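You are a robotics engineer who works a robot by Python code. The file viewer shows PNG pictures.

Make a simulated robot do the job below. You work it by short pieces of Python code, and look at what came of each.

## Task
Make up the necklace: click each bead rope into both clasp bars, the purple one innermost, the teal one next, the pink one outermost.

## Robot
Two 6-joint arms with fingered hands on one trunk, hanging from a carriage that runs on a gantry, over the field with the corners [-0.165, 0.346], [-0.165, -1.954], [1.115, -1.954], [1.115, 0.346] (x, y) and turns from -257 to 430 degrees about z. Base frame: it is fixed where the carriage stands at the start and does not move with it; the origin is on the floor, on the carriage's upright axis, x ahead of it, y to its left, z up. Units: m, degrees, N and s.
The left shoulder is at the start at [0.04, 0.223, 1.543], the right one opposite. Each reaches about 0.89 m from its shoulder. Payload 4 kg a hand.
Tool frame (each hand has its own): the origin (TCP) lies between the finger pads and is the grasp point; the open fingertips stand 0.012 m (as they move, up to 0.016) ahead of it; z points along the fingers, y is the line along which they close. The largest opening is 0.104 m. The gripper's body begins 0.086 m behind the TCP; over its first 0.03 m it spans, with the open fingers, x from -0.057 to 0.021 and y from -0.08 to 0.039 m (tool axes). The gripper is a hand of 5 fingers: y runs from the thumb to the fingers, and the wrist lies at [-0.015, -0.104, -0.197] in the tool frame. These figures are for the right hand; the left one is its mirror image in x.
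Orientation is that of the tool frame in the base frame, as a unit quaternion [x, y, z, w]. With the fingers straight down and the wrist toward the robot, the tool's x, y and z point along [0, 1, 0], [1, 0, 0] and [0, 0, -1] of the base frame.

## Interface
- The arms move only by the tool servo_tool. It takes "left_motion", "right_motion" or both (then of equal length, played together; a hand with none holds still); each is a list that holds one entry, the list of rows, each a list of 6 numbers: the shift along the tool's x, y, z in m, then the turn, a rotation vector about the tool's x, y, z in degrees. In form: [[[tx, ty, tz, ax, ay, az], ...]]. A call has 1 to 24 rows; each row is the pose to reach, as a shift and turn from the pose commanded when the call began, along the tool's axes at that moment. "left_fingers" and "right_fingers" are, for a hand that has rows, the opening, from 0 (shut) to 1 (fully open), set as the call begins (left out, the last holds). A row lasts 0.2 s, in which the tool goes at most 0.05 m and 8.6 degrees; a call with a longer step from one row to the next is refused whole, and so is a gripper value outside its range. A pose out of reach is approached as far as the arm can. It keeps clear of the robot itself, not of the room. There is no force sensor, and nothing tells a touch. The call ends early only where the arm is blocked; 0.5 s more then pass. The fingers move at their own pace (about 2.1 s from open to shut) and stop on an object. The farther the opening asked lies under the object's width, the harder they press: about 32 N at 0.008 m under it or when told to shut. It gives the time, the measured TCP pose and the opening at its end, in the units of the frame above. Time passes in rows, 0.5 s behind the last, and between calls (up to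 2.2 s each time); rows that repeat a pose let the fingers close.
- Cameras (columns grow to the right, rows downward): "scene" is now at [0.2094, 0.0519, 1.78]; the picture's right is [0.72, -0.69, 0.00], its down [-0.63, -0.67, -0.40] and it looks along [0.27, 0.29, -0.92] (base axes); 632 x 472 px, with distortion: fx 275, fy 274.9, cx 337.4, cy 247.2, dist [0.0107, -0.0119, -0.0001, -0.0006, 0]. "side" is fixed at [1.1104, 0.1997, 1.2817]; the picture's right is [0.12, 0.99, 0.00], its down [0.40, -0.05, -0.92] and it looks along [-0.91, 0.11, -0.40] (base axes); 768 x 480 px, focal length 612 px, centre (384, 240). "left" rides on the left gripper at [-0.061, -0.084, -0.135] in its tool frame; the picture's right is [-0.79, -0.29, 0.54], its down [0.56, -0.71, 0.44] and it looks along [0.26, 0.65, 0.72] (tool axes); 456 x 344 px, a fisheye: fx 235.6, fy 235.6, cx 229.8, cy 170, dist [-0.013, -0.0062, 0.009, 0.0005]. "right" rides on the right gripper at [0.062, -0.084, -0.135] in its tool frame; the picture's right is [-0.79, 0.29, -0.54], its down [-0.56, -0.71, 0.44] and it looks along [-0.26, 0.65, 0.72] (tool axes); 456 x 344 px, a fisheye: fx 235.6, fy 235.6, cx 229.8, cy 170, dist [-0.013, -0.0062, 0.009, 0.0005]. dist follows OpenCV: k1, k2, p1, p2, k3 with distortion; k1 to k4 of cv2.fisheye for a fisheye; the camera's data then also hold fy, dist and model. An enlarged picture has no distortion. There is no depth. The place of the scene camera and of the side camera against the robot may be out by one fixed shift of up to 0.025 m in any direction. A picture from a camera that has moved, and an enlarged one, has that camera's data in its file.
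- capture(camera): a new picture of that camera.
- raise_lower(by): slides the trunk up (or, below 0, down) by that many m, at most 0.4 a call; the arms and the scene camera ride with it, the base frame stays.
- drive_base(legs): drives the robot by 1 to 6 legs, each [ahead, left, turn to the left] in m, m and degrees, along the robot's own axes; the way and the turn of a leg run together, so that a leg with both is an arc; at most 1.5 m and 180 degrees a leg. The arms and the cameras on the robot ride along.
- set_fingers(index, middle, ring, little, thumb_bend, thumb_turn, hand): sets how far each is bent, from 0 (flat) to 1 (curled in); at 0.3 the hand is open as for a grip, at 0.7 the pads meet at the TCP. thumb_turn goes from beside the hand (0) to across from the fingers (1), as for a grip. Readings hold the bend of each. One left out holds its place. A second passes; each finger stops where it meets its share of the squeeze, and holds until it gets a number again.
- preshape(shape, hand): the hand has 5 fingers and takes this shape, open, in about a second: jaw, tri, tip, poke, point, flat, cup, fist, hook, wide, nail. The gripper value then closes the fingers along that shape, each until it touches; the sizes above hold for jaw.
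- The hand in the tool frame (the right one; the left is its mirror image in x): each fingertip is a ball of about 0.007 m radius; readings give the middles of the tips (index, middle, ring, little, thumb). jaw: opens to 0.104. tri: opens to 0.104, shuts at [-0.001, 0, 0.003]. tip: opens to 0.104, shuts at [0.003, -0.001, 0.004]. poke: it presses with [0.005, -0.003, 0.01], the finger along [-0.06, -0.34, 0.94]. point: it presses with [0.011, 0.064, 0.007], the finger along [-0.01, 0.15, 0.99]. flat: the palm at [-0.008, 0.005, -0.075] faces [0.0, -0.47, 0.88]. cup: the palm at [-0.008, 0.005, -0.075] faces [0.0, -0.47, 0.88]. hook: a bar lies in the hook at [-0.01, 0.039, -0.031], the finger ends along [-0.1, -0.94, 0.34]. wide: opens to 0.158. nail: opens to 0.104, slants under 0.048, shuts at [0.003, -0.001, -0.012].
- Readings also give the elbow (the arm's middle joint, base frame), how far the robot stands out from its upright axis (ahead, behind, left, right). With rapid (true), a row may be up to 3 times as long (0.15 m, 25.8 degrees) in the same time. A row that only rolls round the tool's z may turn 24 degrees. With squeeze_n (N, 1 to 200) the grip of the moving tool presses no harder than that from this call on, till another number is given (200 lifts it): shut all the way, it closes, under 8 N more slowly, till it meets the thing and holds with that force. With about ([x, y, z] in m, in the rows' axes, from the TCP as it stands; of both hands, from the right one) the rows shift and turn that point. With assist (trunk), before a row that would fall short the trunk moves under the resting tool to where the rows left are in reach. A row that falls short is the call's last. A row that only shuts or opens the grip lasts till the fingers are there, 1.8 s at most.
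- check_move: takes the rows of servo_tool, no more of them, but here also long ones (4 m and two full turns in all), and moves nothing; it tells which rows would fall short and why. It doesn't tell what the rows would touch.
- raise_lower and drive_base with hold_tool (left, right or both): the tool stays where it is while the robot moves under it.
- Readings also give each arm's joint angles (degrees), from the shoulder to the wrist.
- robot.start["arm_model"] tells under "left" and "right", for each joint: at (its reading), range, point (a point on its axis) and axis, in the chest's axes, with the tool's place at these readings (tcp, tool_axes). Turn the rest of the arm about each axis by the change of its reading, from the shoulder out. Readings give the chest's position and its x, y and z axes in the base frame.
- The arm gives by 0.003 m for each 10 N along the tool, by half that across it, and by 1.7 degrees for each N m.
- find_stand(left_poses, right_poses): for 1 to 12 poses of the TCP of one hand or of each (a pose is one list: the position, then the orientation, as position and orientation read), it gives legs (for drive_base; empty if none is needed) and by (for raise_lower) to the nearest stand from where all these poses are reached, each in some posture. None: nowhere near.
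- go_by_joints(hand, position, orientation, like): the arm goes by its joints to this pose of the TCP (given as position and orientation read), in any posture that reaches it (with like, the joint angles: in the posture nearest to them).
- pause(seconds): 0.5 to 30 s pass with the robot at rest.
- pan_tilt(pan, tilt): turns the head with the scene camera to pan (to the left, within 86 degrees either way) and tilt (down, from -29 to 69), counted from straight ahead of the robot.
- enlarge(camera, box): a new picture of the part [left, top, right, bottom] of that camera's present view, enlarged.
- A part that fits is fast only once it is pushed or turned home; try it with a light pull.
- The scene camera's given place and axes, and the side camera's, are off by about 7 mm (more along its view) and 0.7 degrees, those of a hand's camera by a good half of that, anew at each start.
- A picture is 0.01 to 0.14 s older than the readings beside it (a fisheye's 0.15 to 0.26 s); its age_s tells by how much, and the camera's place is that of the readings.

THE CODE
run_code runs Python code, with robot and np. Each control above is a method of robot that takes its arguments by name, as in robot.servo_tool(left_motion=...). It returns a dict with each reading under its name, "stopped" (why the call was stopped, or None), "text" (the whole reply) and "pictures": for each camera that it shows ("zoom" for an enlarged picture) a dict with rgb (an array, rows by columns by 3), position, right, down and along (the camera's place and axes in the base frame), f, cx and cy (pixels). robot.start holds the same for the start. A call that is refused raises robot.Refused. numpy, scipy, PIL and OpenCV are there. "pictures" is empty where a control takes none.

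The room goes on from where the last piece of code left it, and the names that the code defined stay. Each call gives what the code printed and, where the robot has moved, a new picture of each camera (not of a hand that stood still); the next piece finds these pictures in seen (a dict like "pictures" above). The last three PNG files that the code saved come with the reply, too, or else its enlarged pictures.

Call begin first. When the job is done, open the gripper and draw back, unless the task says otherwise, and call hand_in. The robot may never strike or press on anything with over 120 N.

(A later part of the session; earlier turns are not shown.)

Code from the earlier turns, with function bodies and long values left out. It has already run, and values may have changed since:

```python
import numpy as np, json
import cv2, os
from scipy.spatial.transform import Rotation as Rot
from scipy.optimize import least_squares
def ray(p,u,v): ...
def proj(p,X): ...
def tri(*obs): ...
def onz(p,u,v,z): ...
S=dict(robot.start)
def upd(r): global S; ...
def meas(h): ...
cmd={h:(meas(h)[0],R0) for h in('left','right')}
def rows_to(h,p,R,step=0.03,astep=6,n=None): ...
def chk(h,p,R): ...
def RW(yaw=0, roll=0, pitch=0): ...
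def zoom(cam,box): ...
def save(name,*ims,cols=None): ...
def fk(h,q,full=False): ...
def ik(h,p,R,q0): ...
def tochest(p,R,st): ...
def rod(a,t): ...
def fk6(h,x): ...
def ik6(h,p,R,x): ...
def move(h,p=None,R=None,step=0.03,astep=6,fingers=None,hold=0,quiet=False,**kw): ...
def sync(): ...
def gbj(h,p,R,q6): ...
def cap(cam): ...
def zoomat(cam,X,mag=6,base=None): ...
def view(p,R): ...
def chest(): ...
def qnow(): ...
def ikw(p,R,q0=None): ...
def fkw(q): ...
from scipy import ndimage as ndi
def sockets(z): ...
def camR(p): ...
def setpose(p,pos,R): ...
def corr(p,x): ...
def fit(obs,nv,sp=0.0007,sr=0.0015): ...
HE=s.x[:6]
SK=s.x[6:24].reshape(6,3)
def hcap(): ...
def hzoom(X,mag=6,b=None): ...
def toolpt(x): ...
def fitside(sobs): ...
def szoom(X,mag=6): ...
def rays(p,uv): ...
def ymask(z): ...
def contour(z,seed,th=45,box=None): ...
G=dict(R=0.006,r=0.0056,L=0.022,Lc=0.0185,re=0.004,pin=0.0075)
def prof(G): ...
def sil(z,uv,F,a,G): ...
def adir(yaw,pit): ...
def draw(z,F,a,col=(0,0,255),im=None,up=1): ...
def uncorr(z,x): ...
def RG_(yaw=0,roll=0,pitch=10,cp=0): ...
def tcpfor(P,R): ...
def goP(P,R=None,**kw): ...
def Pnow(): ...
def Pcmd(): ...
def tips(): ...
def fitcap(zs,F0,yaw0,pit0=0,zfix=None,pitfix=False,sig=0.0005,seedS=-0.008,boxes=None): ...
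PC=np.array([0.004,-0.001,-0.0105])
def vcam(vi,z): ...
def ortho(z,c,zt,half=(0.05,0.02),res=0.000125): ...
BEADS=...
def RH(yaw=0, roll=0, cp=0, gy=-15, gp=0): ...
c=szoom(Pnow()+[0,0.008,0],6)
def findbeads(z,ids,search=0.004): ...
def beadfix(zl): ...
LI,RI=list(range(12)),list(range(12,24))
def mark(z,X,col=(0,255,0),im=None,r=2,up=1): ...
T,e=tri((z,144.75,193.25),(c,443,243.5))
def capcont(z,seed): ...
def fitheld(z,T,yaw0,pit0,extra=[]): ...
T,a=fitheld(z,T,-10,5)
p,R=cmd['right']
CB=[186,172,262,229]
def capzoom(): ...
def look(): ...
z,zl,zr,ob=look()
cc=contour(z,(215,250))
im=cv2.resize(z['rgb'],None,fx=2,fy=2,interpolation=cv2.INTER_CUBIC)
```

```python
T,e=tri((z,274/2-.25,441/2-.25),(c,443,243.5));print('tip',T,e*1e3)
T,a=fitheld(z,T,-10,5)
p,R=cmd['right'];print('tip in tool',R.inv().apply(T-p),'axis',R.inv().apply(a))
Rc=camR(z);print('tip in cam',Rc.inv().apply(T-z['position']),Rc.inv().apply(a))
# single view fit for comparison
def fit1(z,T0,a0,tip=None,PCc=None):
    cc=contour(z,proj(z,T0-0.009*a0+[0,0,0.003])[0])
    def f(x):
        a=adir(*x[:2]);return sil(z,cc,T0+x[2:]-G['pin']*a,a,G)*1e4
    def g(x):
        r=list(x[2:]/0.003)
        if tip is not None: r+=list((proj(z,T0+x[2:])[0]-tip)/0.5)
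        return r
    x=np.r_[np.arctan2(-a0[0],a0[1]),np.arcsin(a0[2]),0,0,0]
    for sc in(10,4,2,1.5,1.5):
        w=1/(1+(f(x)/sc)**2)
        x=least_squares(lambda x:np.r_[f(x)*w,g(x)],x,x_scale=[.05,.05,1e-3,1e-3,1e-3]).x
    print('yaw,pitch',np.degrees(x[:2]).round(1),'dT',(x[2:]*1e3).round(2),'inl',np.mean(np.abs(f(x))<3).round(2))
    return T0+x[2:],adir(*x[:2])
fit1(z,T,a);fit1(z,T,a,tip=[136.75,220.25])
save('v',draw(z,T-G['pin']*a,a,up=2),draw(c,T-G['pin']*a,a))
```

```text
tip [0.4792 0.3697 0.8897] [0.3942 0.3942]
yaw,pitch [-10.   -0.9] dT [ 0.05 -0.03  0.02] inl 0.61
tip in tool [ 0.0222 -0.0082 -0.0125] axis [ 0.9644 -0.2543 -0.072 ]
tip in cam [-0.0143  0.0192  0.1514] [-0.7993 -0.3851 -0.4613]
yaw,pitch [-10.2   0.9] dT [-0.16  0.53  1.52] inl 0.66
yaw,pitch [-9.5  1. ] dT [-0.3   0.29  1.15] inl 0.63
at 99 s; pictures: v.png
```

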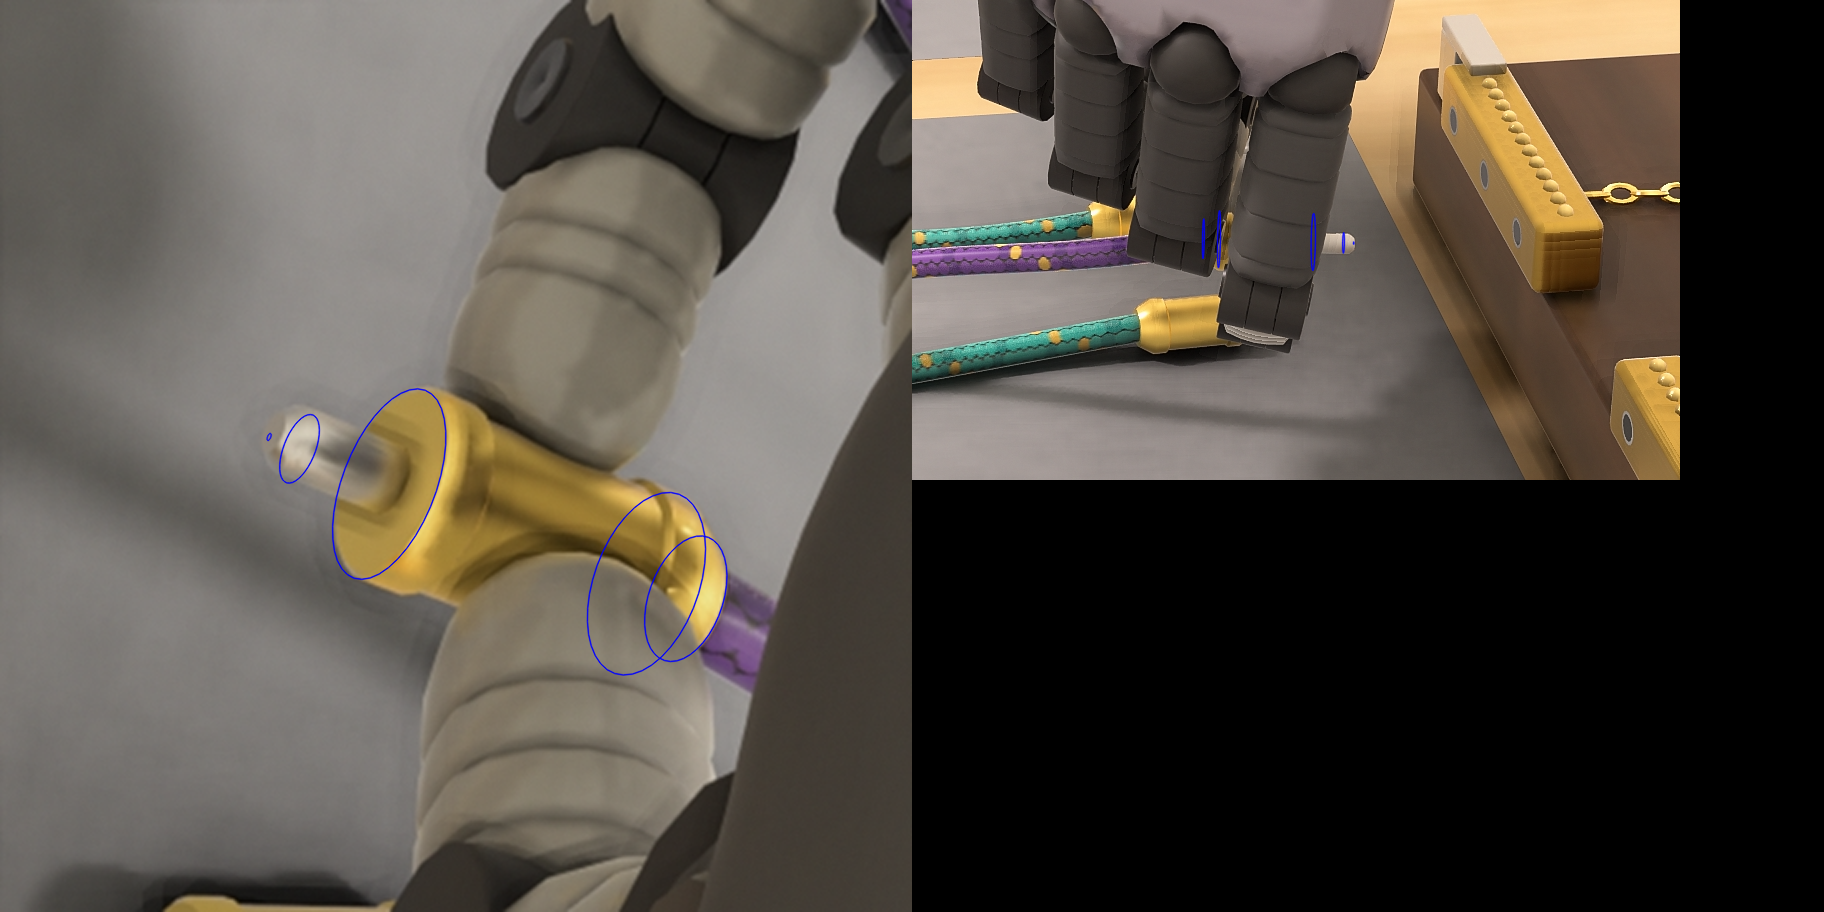

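```python
HELD={}
def setheld(z,T,a):
    Rc=camR(z);HELD['T']=Rc.inv().apply(T-z['position']);HELD['a']=Rc.inv().apply(a);HELD['z']=z
def held(z):
    Rc=camR(z);return z['position']+Rc.apply(HELD['T']),Rc.apply(HELD['a'])
def angs(a): return np.degrees([np.arctan2(-a[0],a[1]),np.arcsin(a[2])]).round(1)
def steer(T,a,Tt,at=(0,1,0),droll=0,**kw):
    at=np.array(at,float);D=Rot.align_vectors([at],[a])[0]
    D=Rot.from_rotvec(-at*np.radians(droll))*D
    p,R=cmd['right'];return move('right',np.array(Tt)+D.apply(p-T),D*R,**kw)
def status(k,side=True):
    global z,zl,zr,c,T,a
    z,zl,zr,ob=look();T,a=held(z)
    print('tip-socket mm',((T-SK[k])*1e3).round(1),'angles',angs(a),'w',S['right_width'])
    ims=[mark(z,SK[k],(255,0,0),draw(z,T-G['pin']*a,a,up=1.5),up=1.5)]
    if side:
        c=szoom(SK[k]+[0,-0.012,0],8);ims.append(mark(c,T))
    save('v',*ims)
setheld(z,T,a)
steer(T,a,SK[2]+[0,-0.008,0],step=0.008,astep=3,hold=1)
status(2)
```

```text
right at [0.4791 0.3693 0.8765] err mm [ 1.3 -1.8 -0.9] rot err [-0.21 -0.02  0.13] w 0.006
beads 24 shift [-1.55  1.37 -0.27] [0.02 0.14 0.16] rms mm 0.06
tip-socket mm [ 0.5 -8.3 -1.5] angles [-0.  -0.4] w 0.006
at 101 s; pictures: scene, right, side, v.png
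```

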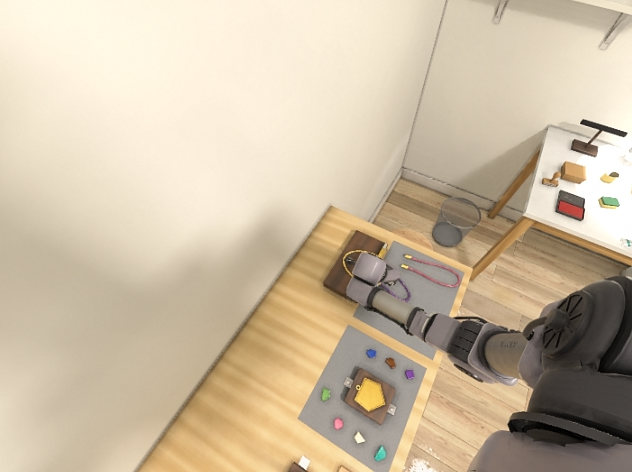

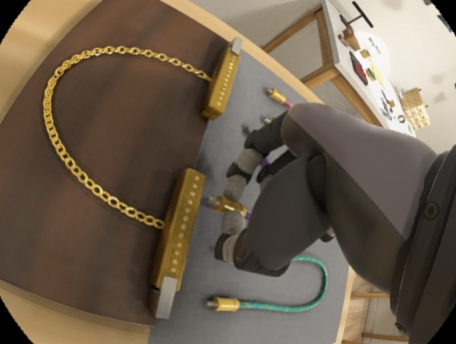

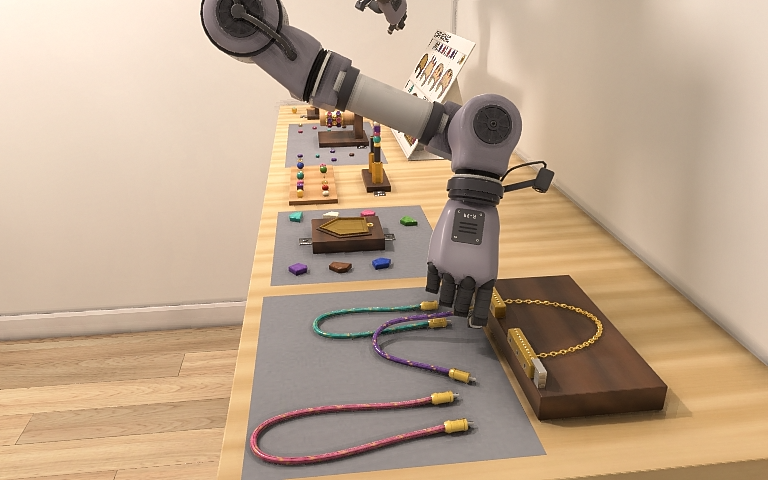

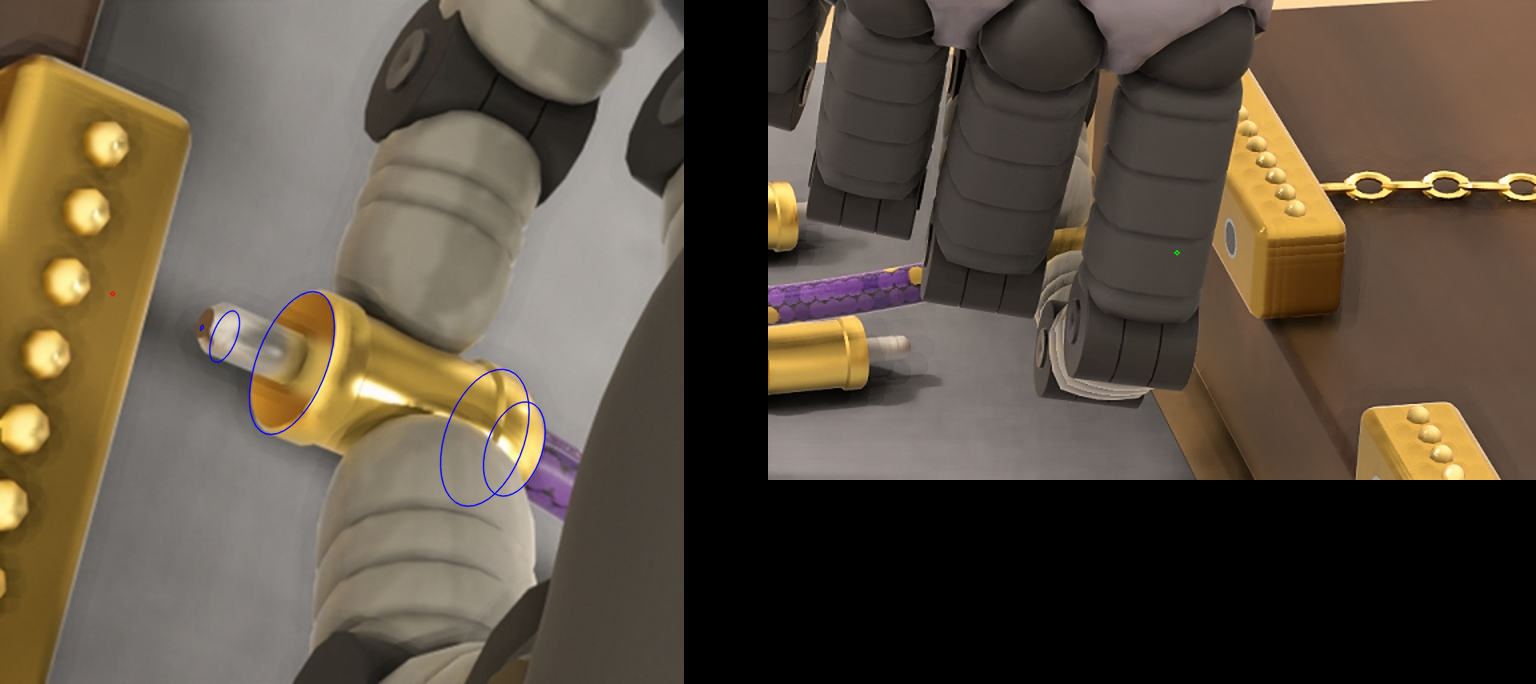

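```python
steer(T,a,SK[2]+[0,-0.002,0.0002],step=0.003,astep=3,hold=1,squeeze_n=12)
status(2)
```

```text
right at [0.4766 0.3751 0.8782] err mm [-0.7 -2.4 -0.7] rot err [-0.1   0.24  0.02] w 0.0047
beads 24 shift [-1.82 -0.27 -0.3 ] [-0.    0.13  0.28] rms mm 0.06
tip-socket mm [-0.3 -2.5  1.2] angles [-0.1 -0.1] w 0.0047
at 102 s; pictures: scene, right, side, v.png
```

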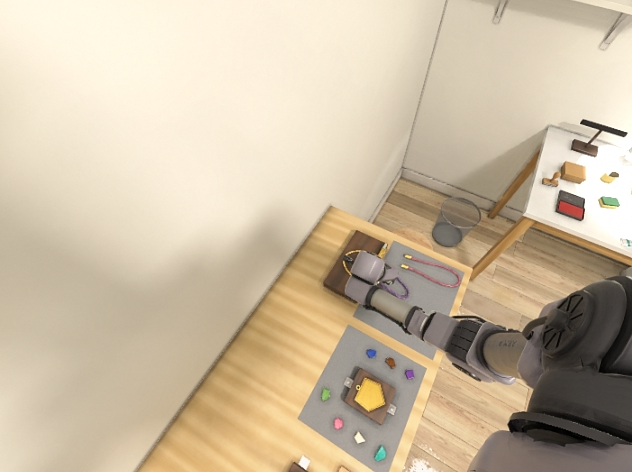

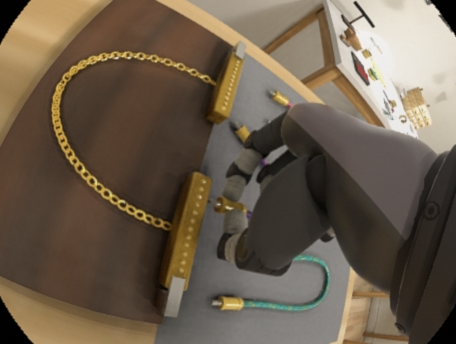

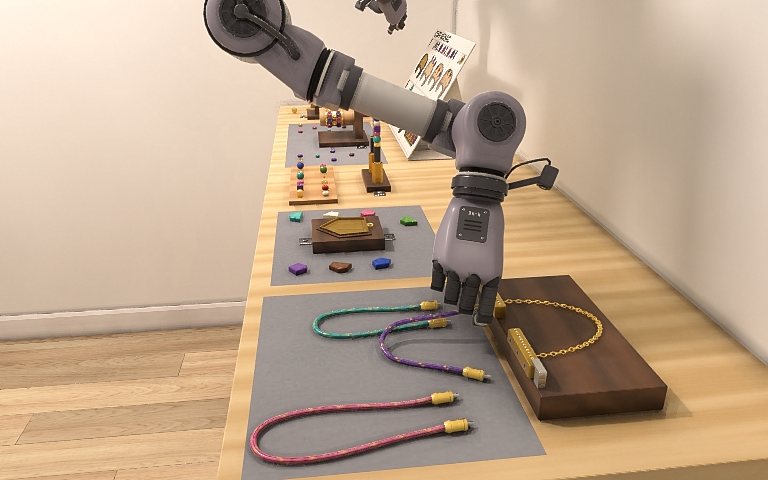

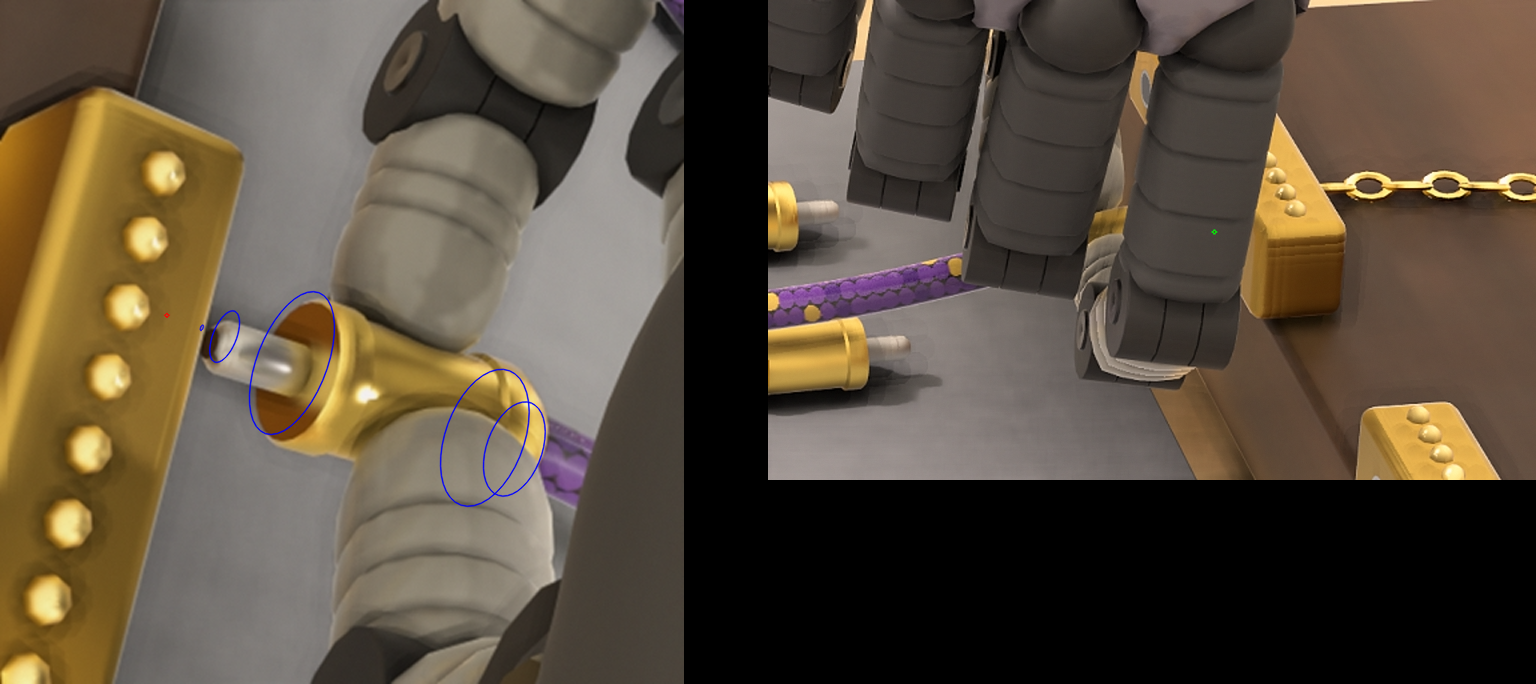

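```python
def refit(z,tip=None,sd=0.0002,box=None):
    T0,a0=held(z);d=(T0-z['position']);d/=np.linalg.norm(d)
    cc=contour(z,proj(z,T0-0.010*a0)[0]+[15,-20],box=box)
    def f(x):
        a=adir(*x[:2]);return sil(z,cc,T0+x[2:]-G['pin']*a,a,G)*1e4
    def g(x):
        a=adir(*x[:2]);r=[((x[2:]-0.018*(a-a0))@d)/sd*3]+list(x[2:]/0.005)
        if tip is not None: r+=list((proj(z,T0+x[2:])[0]-tip)/0.5)
        return r
    x=np.r_[np.arctan2(-a0[0],a0[1]),np.arcsin(a0[2]),0,0,0]
    for sc in(12,6,3,2,1.5,1.5):
        w=1/(1+(f(x)/sc)**2)
        x=least_squares(lambda x:np.r_[f(x)*w,g(x)],x,x_scale=[.05,.05,1e-3,1e-3,1e-3]).x
    print('refit yaw,pitch',np.degrees(x[:2]).round(1),'dT',(x[2:]*1e3).round(2),'inl',np.mean(np.abs(f(x))<3).round(2))
    return T0+x[2:],adir(*x[:2])
T,a=refit(z,tip=[209/1.5,343/1.5]);setheld(z,T,a);print((T-SK[2])*1e3)
steer(T,a,SK[2]+[0,-0.002,0.0],step=0.003,astep=3,hold=1)
status(2)
```

```text
refit yaw,pitch [4.  2.8] dT [-1.28 -0.49  1.14] inl 0.62
[-1.5544 -2.9479  2.3031]
right at [0.4774 0.377  0.8779] err mm [ 0.2 -0.8  0.1] rot err [-0.06 -0.25  0.02] w 0.0047
beads 24 shift [-1.26  0.32 -0.73] [0.01 0.11 0.15] rms mm 0.06
tip-socket mm [-0.1 -1.3 -0.3] angles [0.1 0.3] w 0.0047
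at 103 s; pictures: scene, right, side, v.png
```

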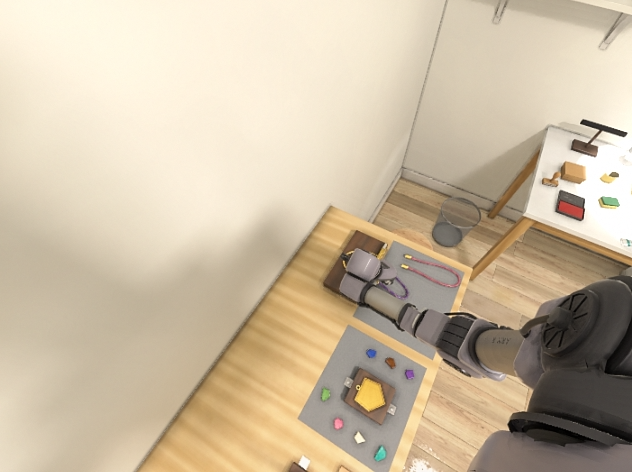

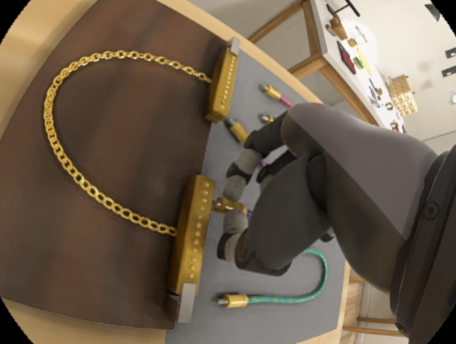

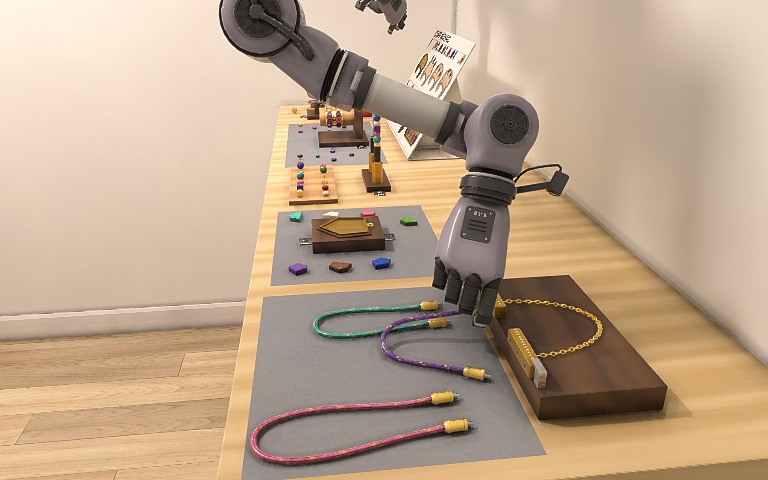

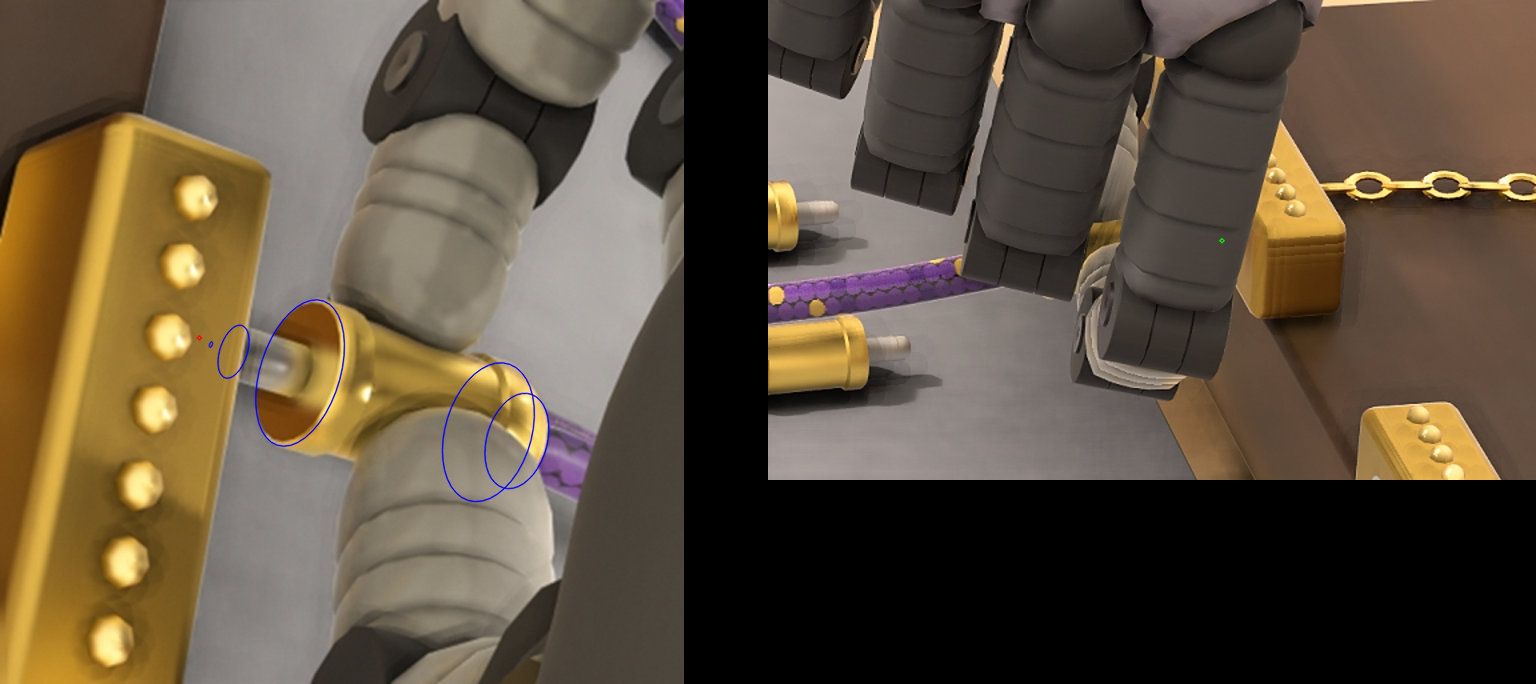

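```python
def nudge(d,**kw):
    kw.setdefault('step',0.0015);kw.setdefault('hold',1)
    return move('right',cmd['right'][0]+np.array(d)*1e-3,**kw)
nudge([0,5,0.2])
status(2)
```

```text
right at [0.4768 0.3795 0.8774] err mm [-0.4 -3.3 -0.6] rot err [-0.06 -0.25  0.02] w 0.0046
beads 24 shift [-1.47  0.6  -0.65] [0.02 0.09 0.16] rms mm 0.07
tip-socket mm [ 0.   1.9 -0.1] angles [0.1 0.2] w 0.0046
at 106 s; pictures: scene, right, side, v.png
```

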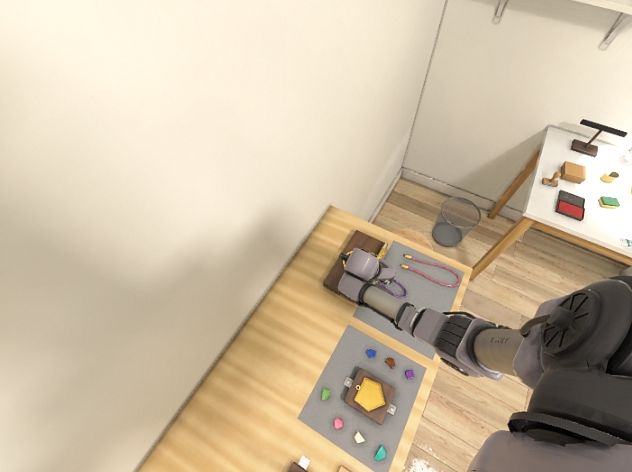

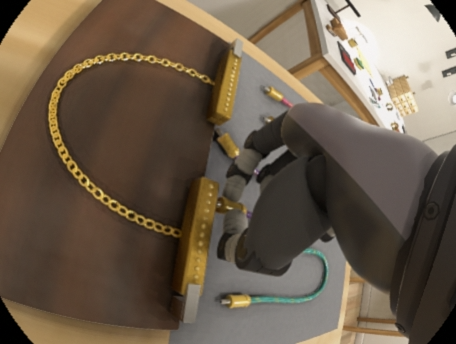

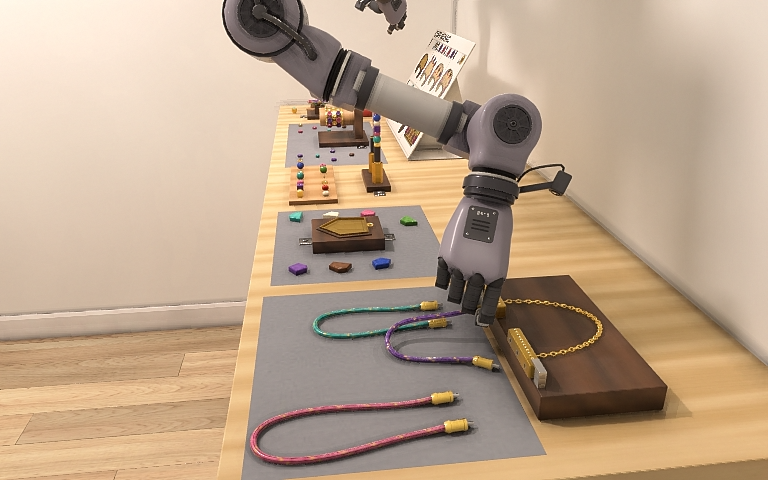

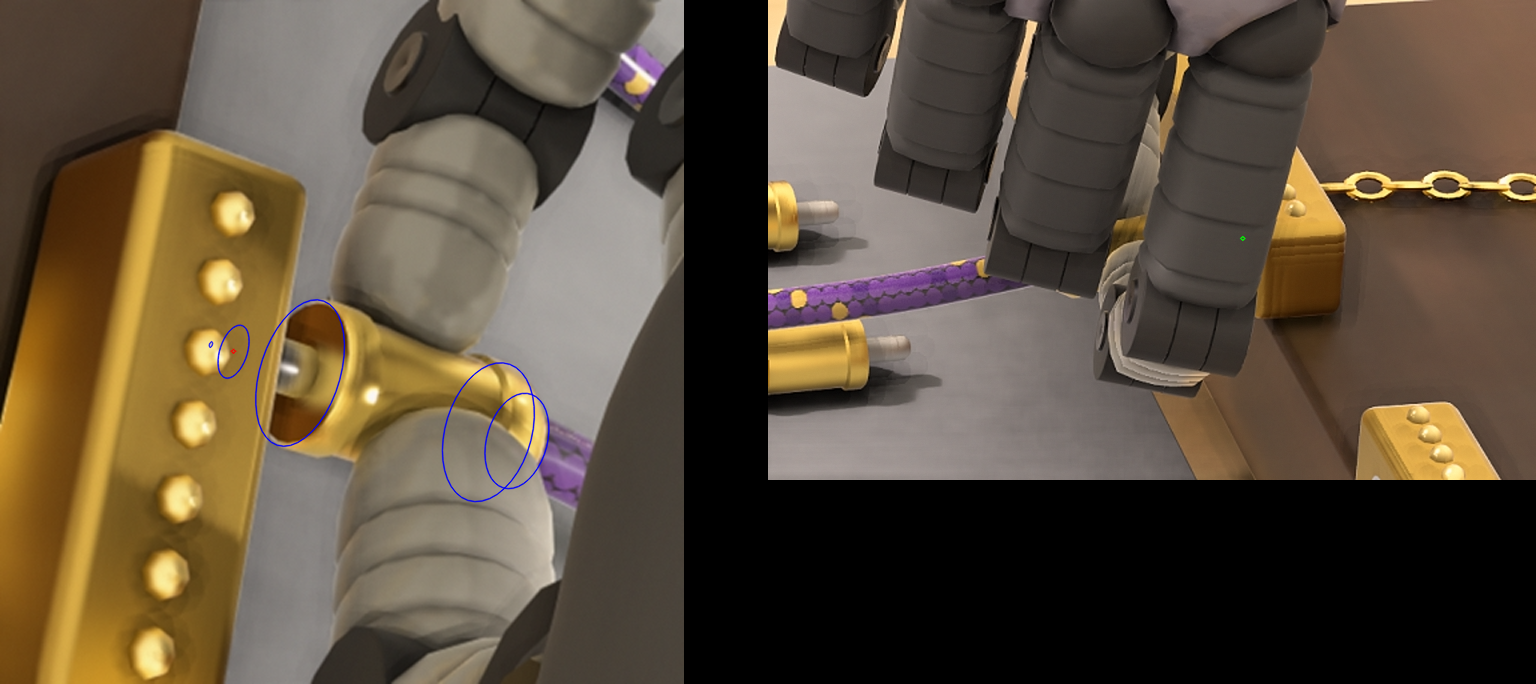

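```python
nudge([0,4,0])
status(2)
```

```text
right at [0.4772 0.3826 0.8772] err mm [-0.  -4.2 -0.8] rot err [-0.06 -0.25  0.02] w 0.004
beads 24 shift [-2.05  3.43  3.07] [ 0.01 -0.01  0.18] rms mm 0.47
tip-socket mm [0.2 6.8 3.4] angles [0.1 0.1] w 0.004
at 108 s; pictures: scene, side, v.png
```

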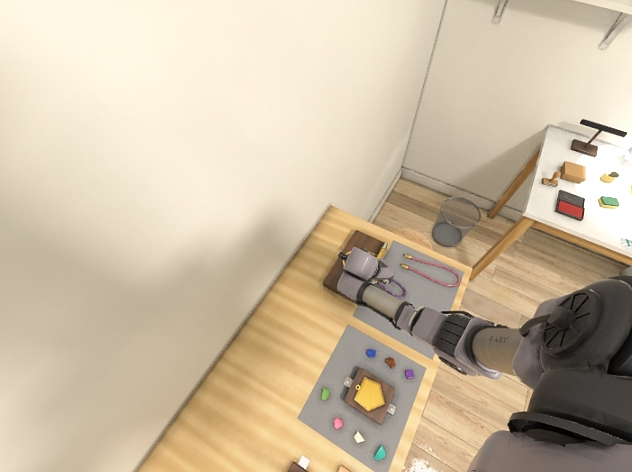

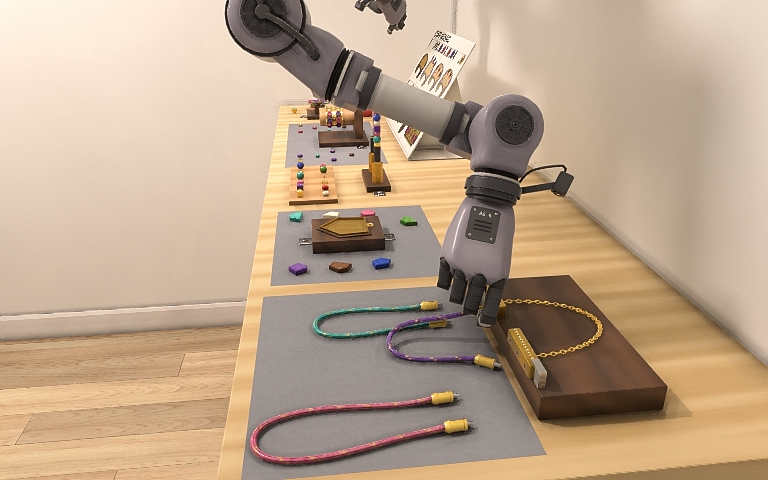

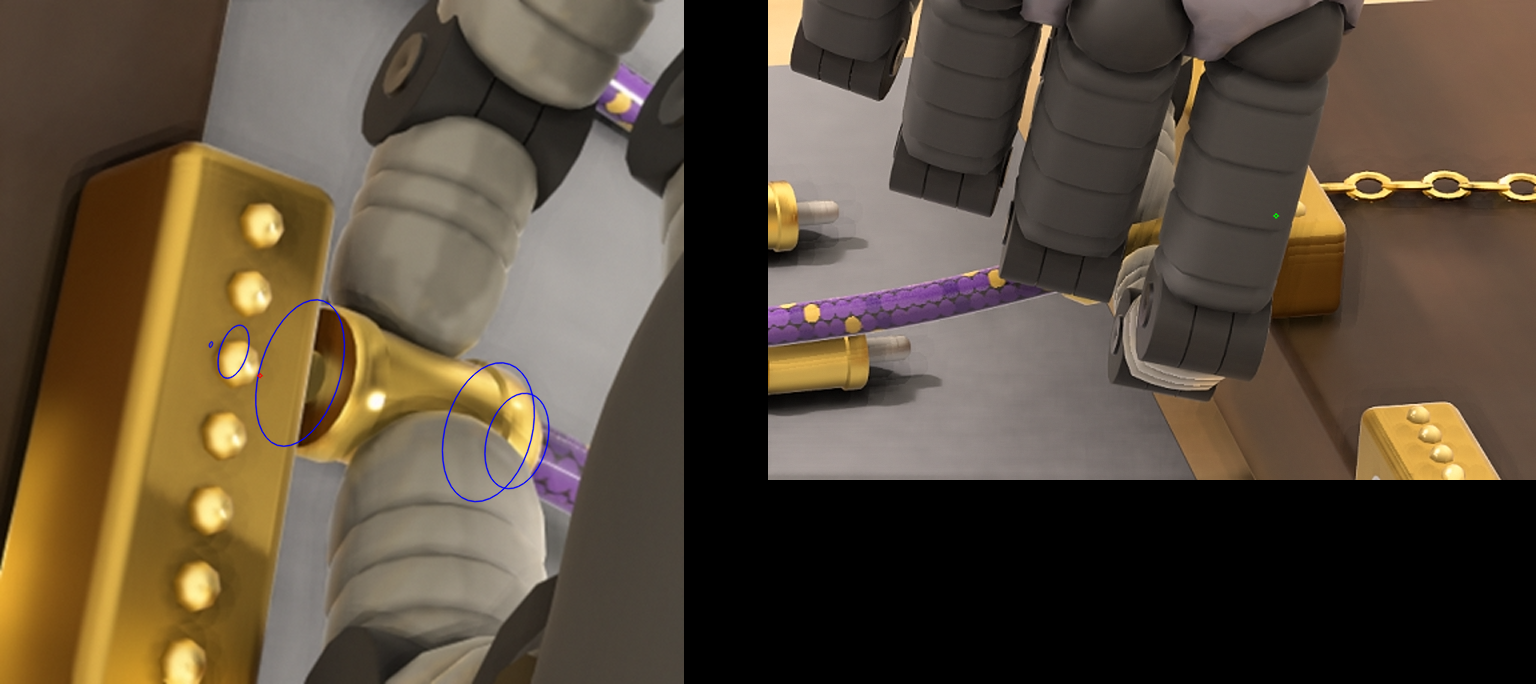

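```python
z,zl,zr,ob=look()
i1=zl['rgb'].copy();i2=zr['rgb'].copy()
for zz,i,uv in ob: cv2.circle(i1 if i<12 else i2,(int(uv[0]),int(uv[1])),3,(0,0,255),1)
print(S['right_fingertips'])
save('v',i1,i2,z)
```

```text
beads 24 shift [-2.04  3.43  3.08] [ 0.01 -0.01  0.18] rms mm 0.47
[[0.0071, 0.0082, -0.0114], [-0.0099, -0.003, -0.058], [-0.0273, -0.004, -0.0643], [-0.0425, -0.0071, -0.0699], [-0.0012, -0.0098, -0.0127]]
at 108 s; pictures: v.png
```

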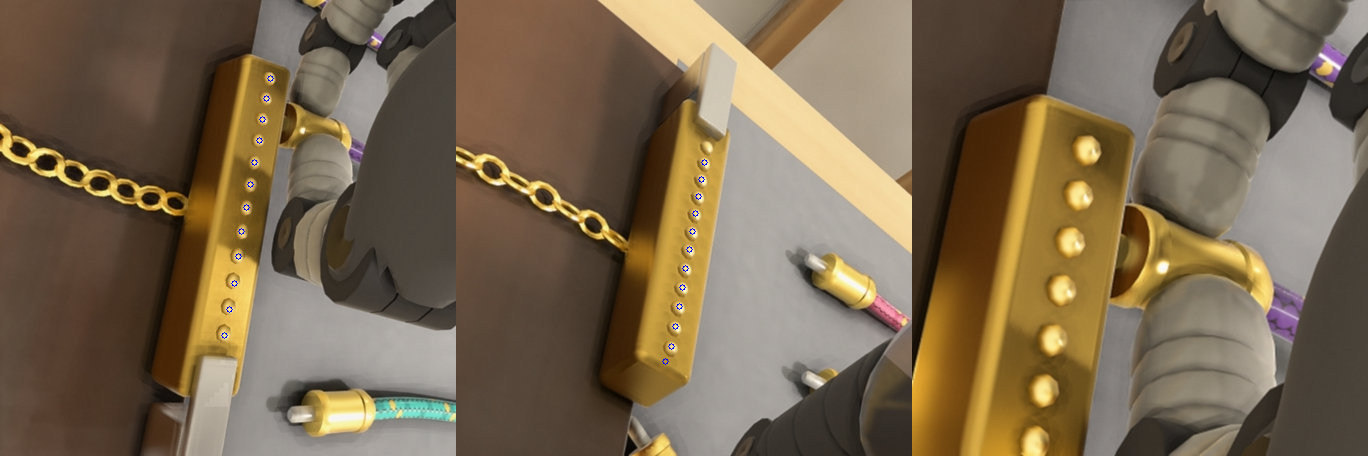

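```python
PRE=np.array([-0.0015,0.0006,-0.0006])
def pre(z): return setpose(z,z['position']+PRE,camR(z))
def look():
    b=hcap()
    zl=pre(hzoom(BEADS[LI].mean(0),3,b));zr=pre(hzoom(BEADS[RI].mean(0),4,b))
    z=pre(capzoom())
    fx,ob=beadfix([(zl,LI),(zr,RI)])
    return fx(z),fx(zl),fx(zr),ob
status(2)
nudge([0,3,0.3])
status(2)
```

```text
beads 24 shift [-0.05  0.14 -0.75] [0.01 0.09 0.15] rms mm 0.09
tip-socket mm [ 0.5  4.1 -1. ] angles [0.1 0.1] w 0.004
right at [0.4789 0.3841 0.8771] err mm [ 1.7 -5.7 -1.2] rot err [-0.18 -0.05  0.18] w 0.0037
beads 24 shift [ 0.35  0.06 -0.27] [0.   0.04 0.11] rms mm 0.1
tip-socket mm [ 0.9  5.4 -0.7] angles [0.1 0. ] w 0.0037
at 109 s; pictures: scene, side, v.png
```

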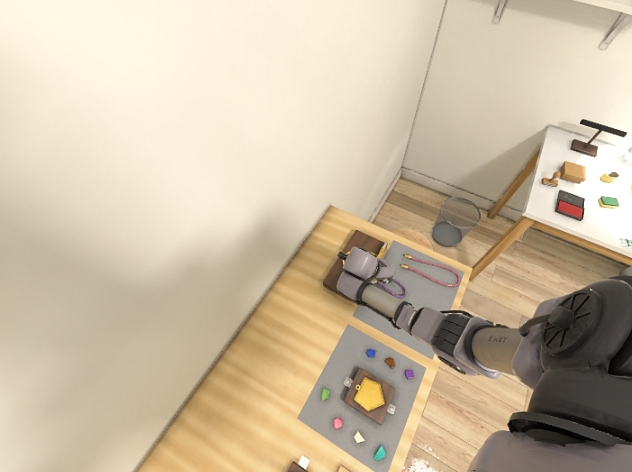

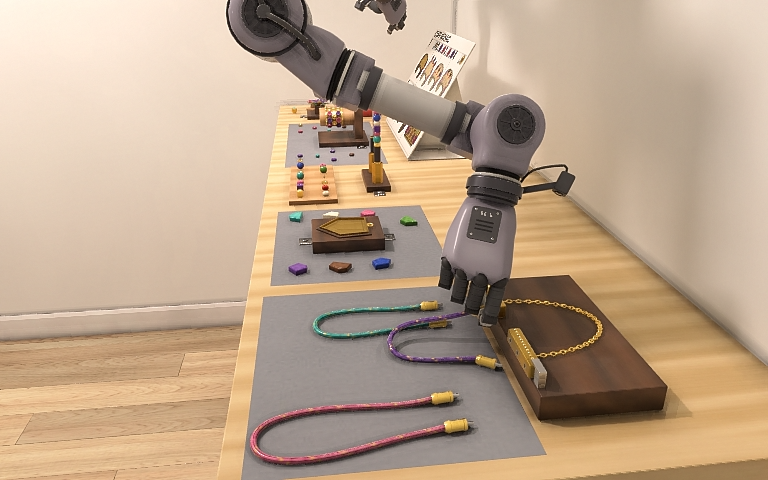

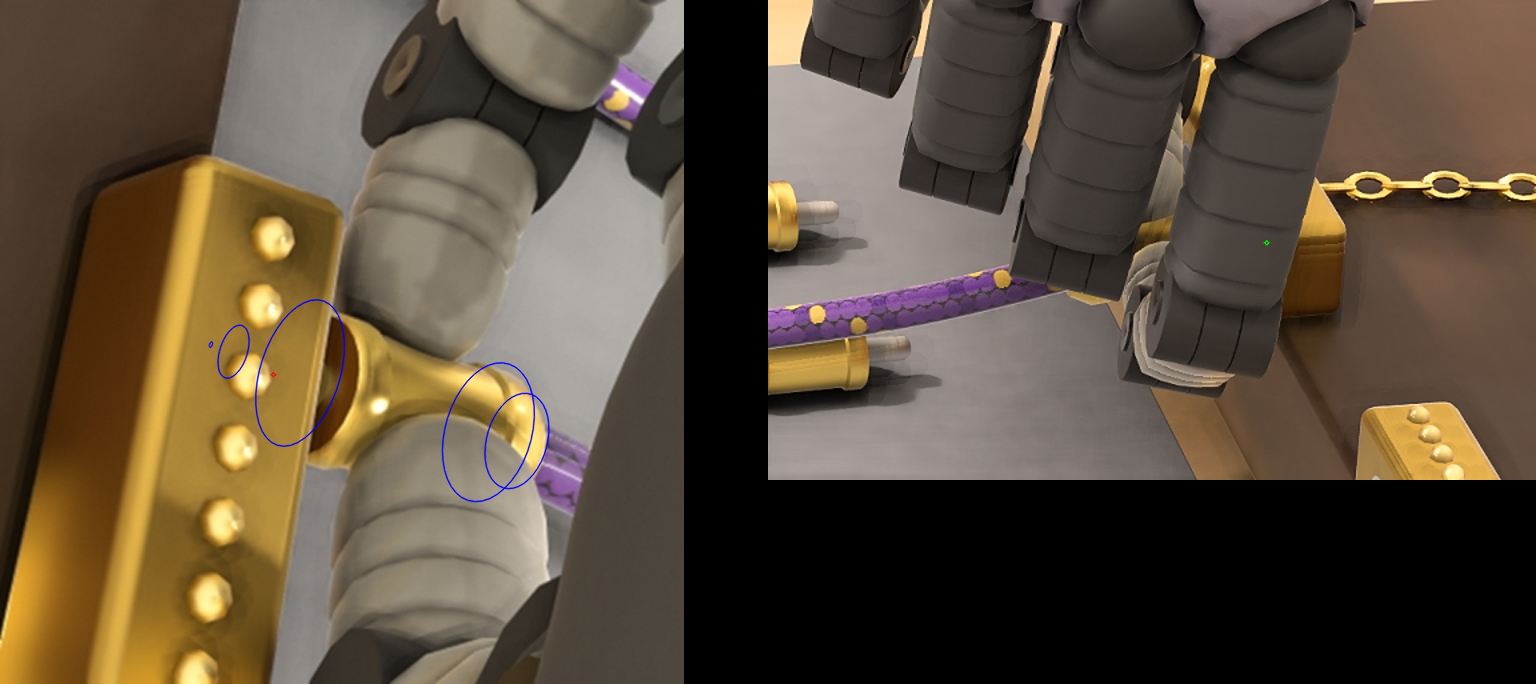

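```python
ims=[z['rgb']]
for d in(-4,-3,-3):
    nudge([0,d,0]);status(2,side=False);ims.append(mark(z,SK[2],(255,0,0),draw(z,T-G['pin']*a,a)))
save('v',*ims,cols=4)
```

```text
right at [0.4788 0.3841 0.8776] err mm [ 1.6 -1.7 -0.7] rot err [ 0.07 -0.01  0.16] w 0.0036
beads 24 shift [-0.5   0.64  2.2 ] [-0.   -0.03  0.09] rms mm 0.47
tip-socket mm [0.5 8.3 4.6] angles [0.2 0.2] w 0.0036
right at [0.4769 0.3827 0.8784] err mm [-0.3 -0.1  0.1] rot err [ 0.2  -0.21  0.08] w 0.0043
beads 24 shift [-0.4   0.18 -0.96] [0.01 0.04 0.11] rms mm 0.08
tip-socket mm [0.1 4.8 0.5] angles [0.1 0.3] w 0.0043
right at [0.477  0.3819 0.8785] err mm [-0.2  2.1  0.2] rot err [ 0.16 -0.09  0.31] w 0.0049
beads 24 shift [-0.63  1.55  2.02] [ 0.01 -0.01  0.29] rms mm 0.45
tip-socket mm [0.6 6.1 4.6] angles [0.3 0.5] w 0.0049
at 113 s; pictures: scene, side, v.png
```

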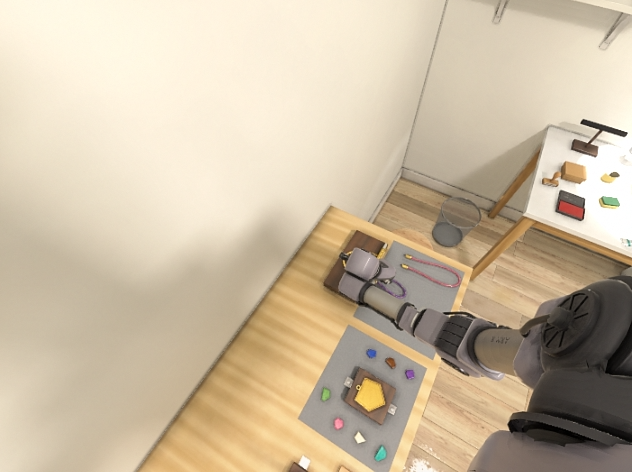

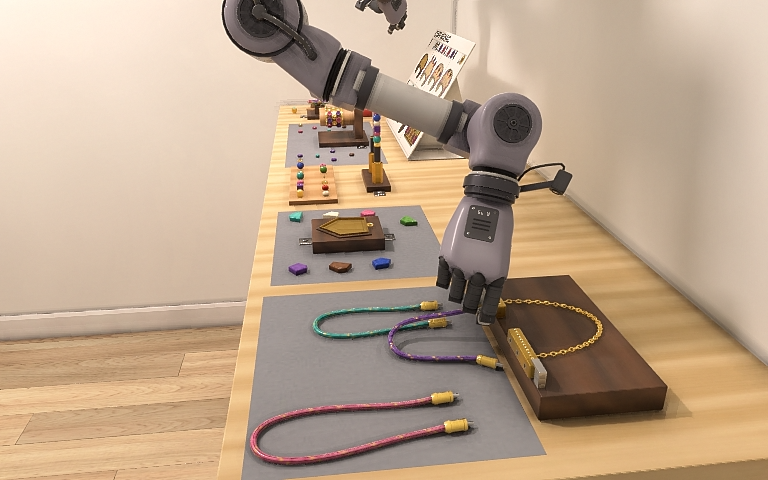

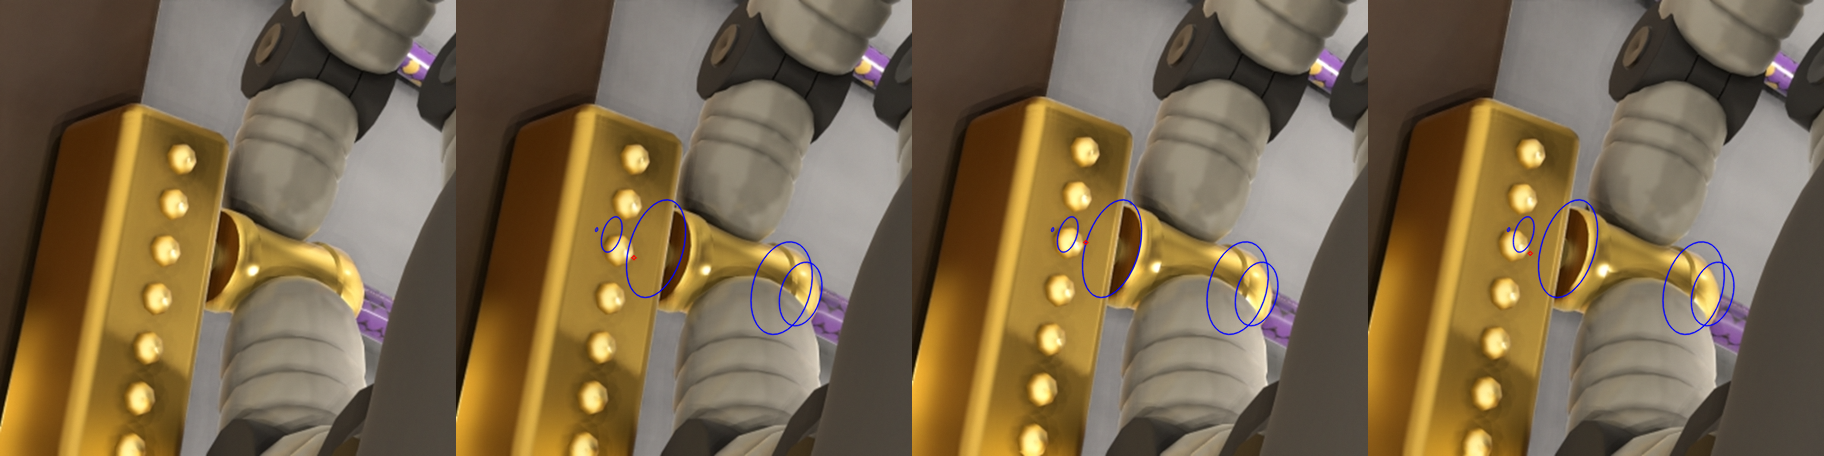

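```python
nudge([0,3,0])
move('right',fingers=0.19,hold=3)
print(S['right_fingertips'])
z=capzoom()
p,R=cmd['right'];move('right',p+R.apply([0,0,-0.025])+[0,-0.004,0],step=0.006)
move('right',[0.50,0.30,0.97],RW(yaw=10),step=0.02,hold=1)
c=szoom(SK[2]+[0,-0.012,0],8);z2=hzoom(SK[2]+[0,-0.01,0],6)
save('v',z,z2,c)
```

```text
right at [0.4771 0.382  0.8782] err mm [-0.1 -0.8 -0.1] rot err [ 0.06 -0.17  0.26] w 0.0049
right at [0.4786 0.3818 0.8791] err mm [ 1.4 -1.   0.8] rot err [ 0.05 -0.17  0.17] w 0.0201
[[0.0074, 0.0163, -0.0122], [-0.0089, -0.0042, -0.0471], [-0.0265, -0.0068, -0.0559], [-0.0417, -0.0098, -0.0625], [0.0009, -0.0179, -0.0126]]
right at [0.4834 0.3803 0.9022] err mm [ 0.8 -1.  -0.4] rot err [ 0.05 -0.17  0.17] w 0.0201
right at [0.5009 0.2997 0.9679] err mm [ 0.9 -0.3 -2.1] rot err [ 0.   -0.   -0.02] w 0.0201
at 119 s; pictures: scene, right, side
```

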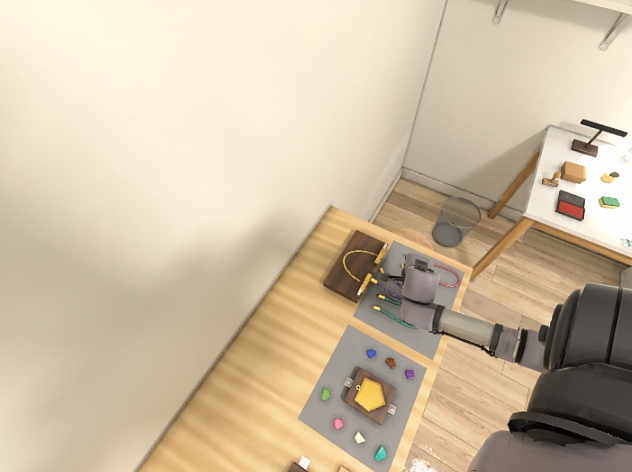

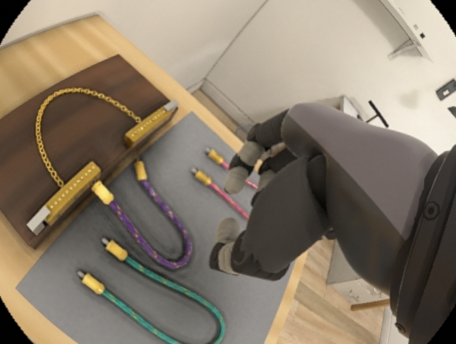

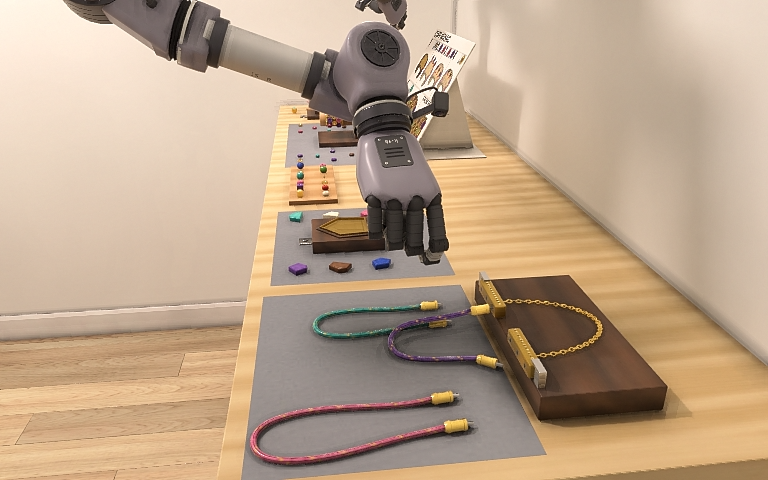

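```python
Fs,ys,ps,q=fitcap([z2,c],SK[2]+[0,-0.003,0],0,seedS=-0.012);print((Fs-SK[2])*1e3,ys,ps,q)
save('v',z2,c,z,cols=2)
```

```text
[ 0.7717 -2.8124 -1.0812] -3.0230129900677665 -0.5536917433859962 0.06640106241699867
at 119 s; pictures: v.png
```

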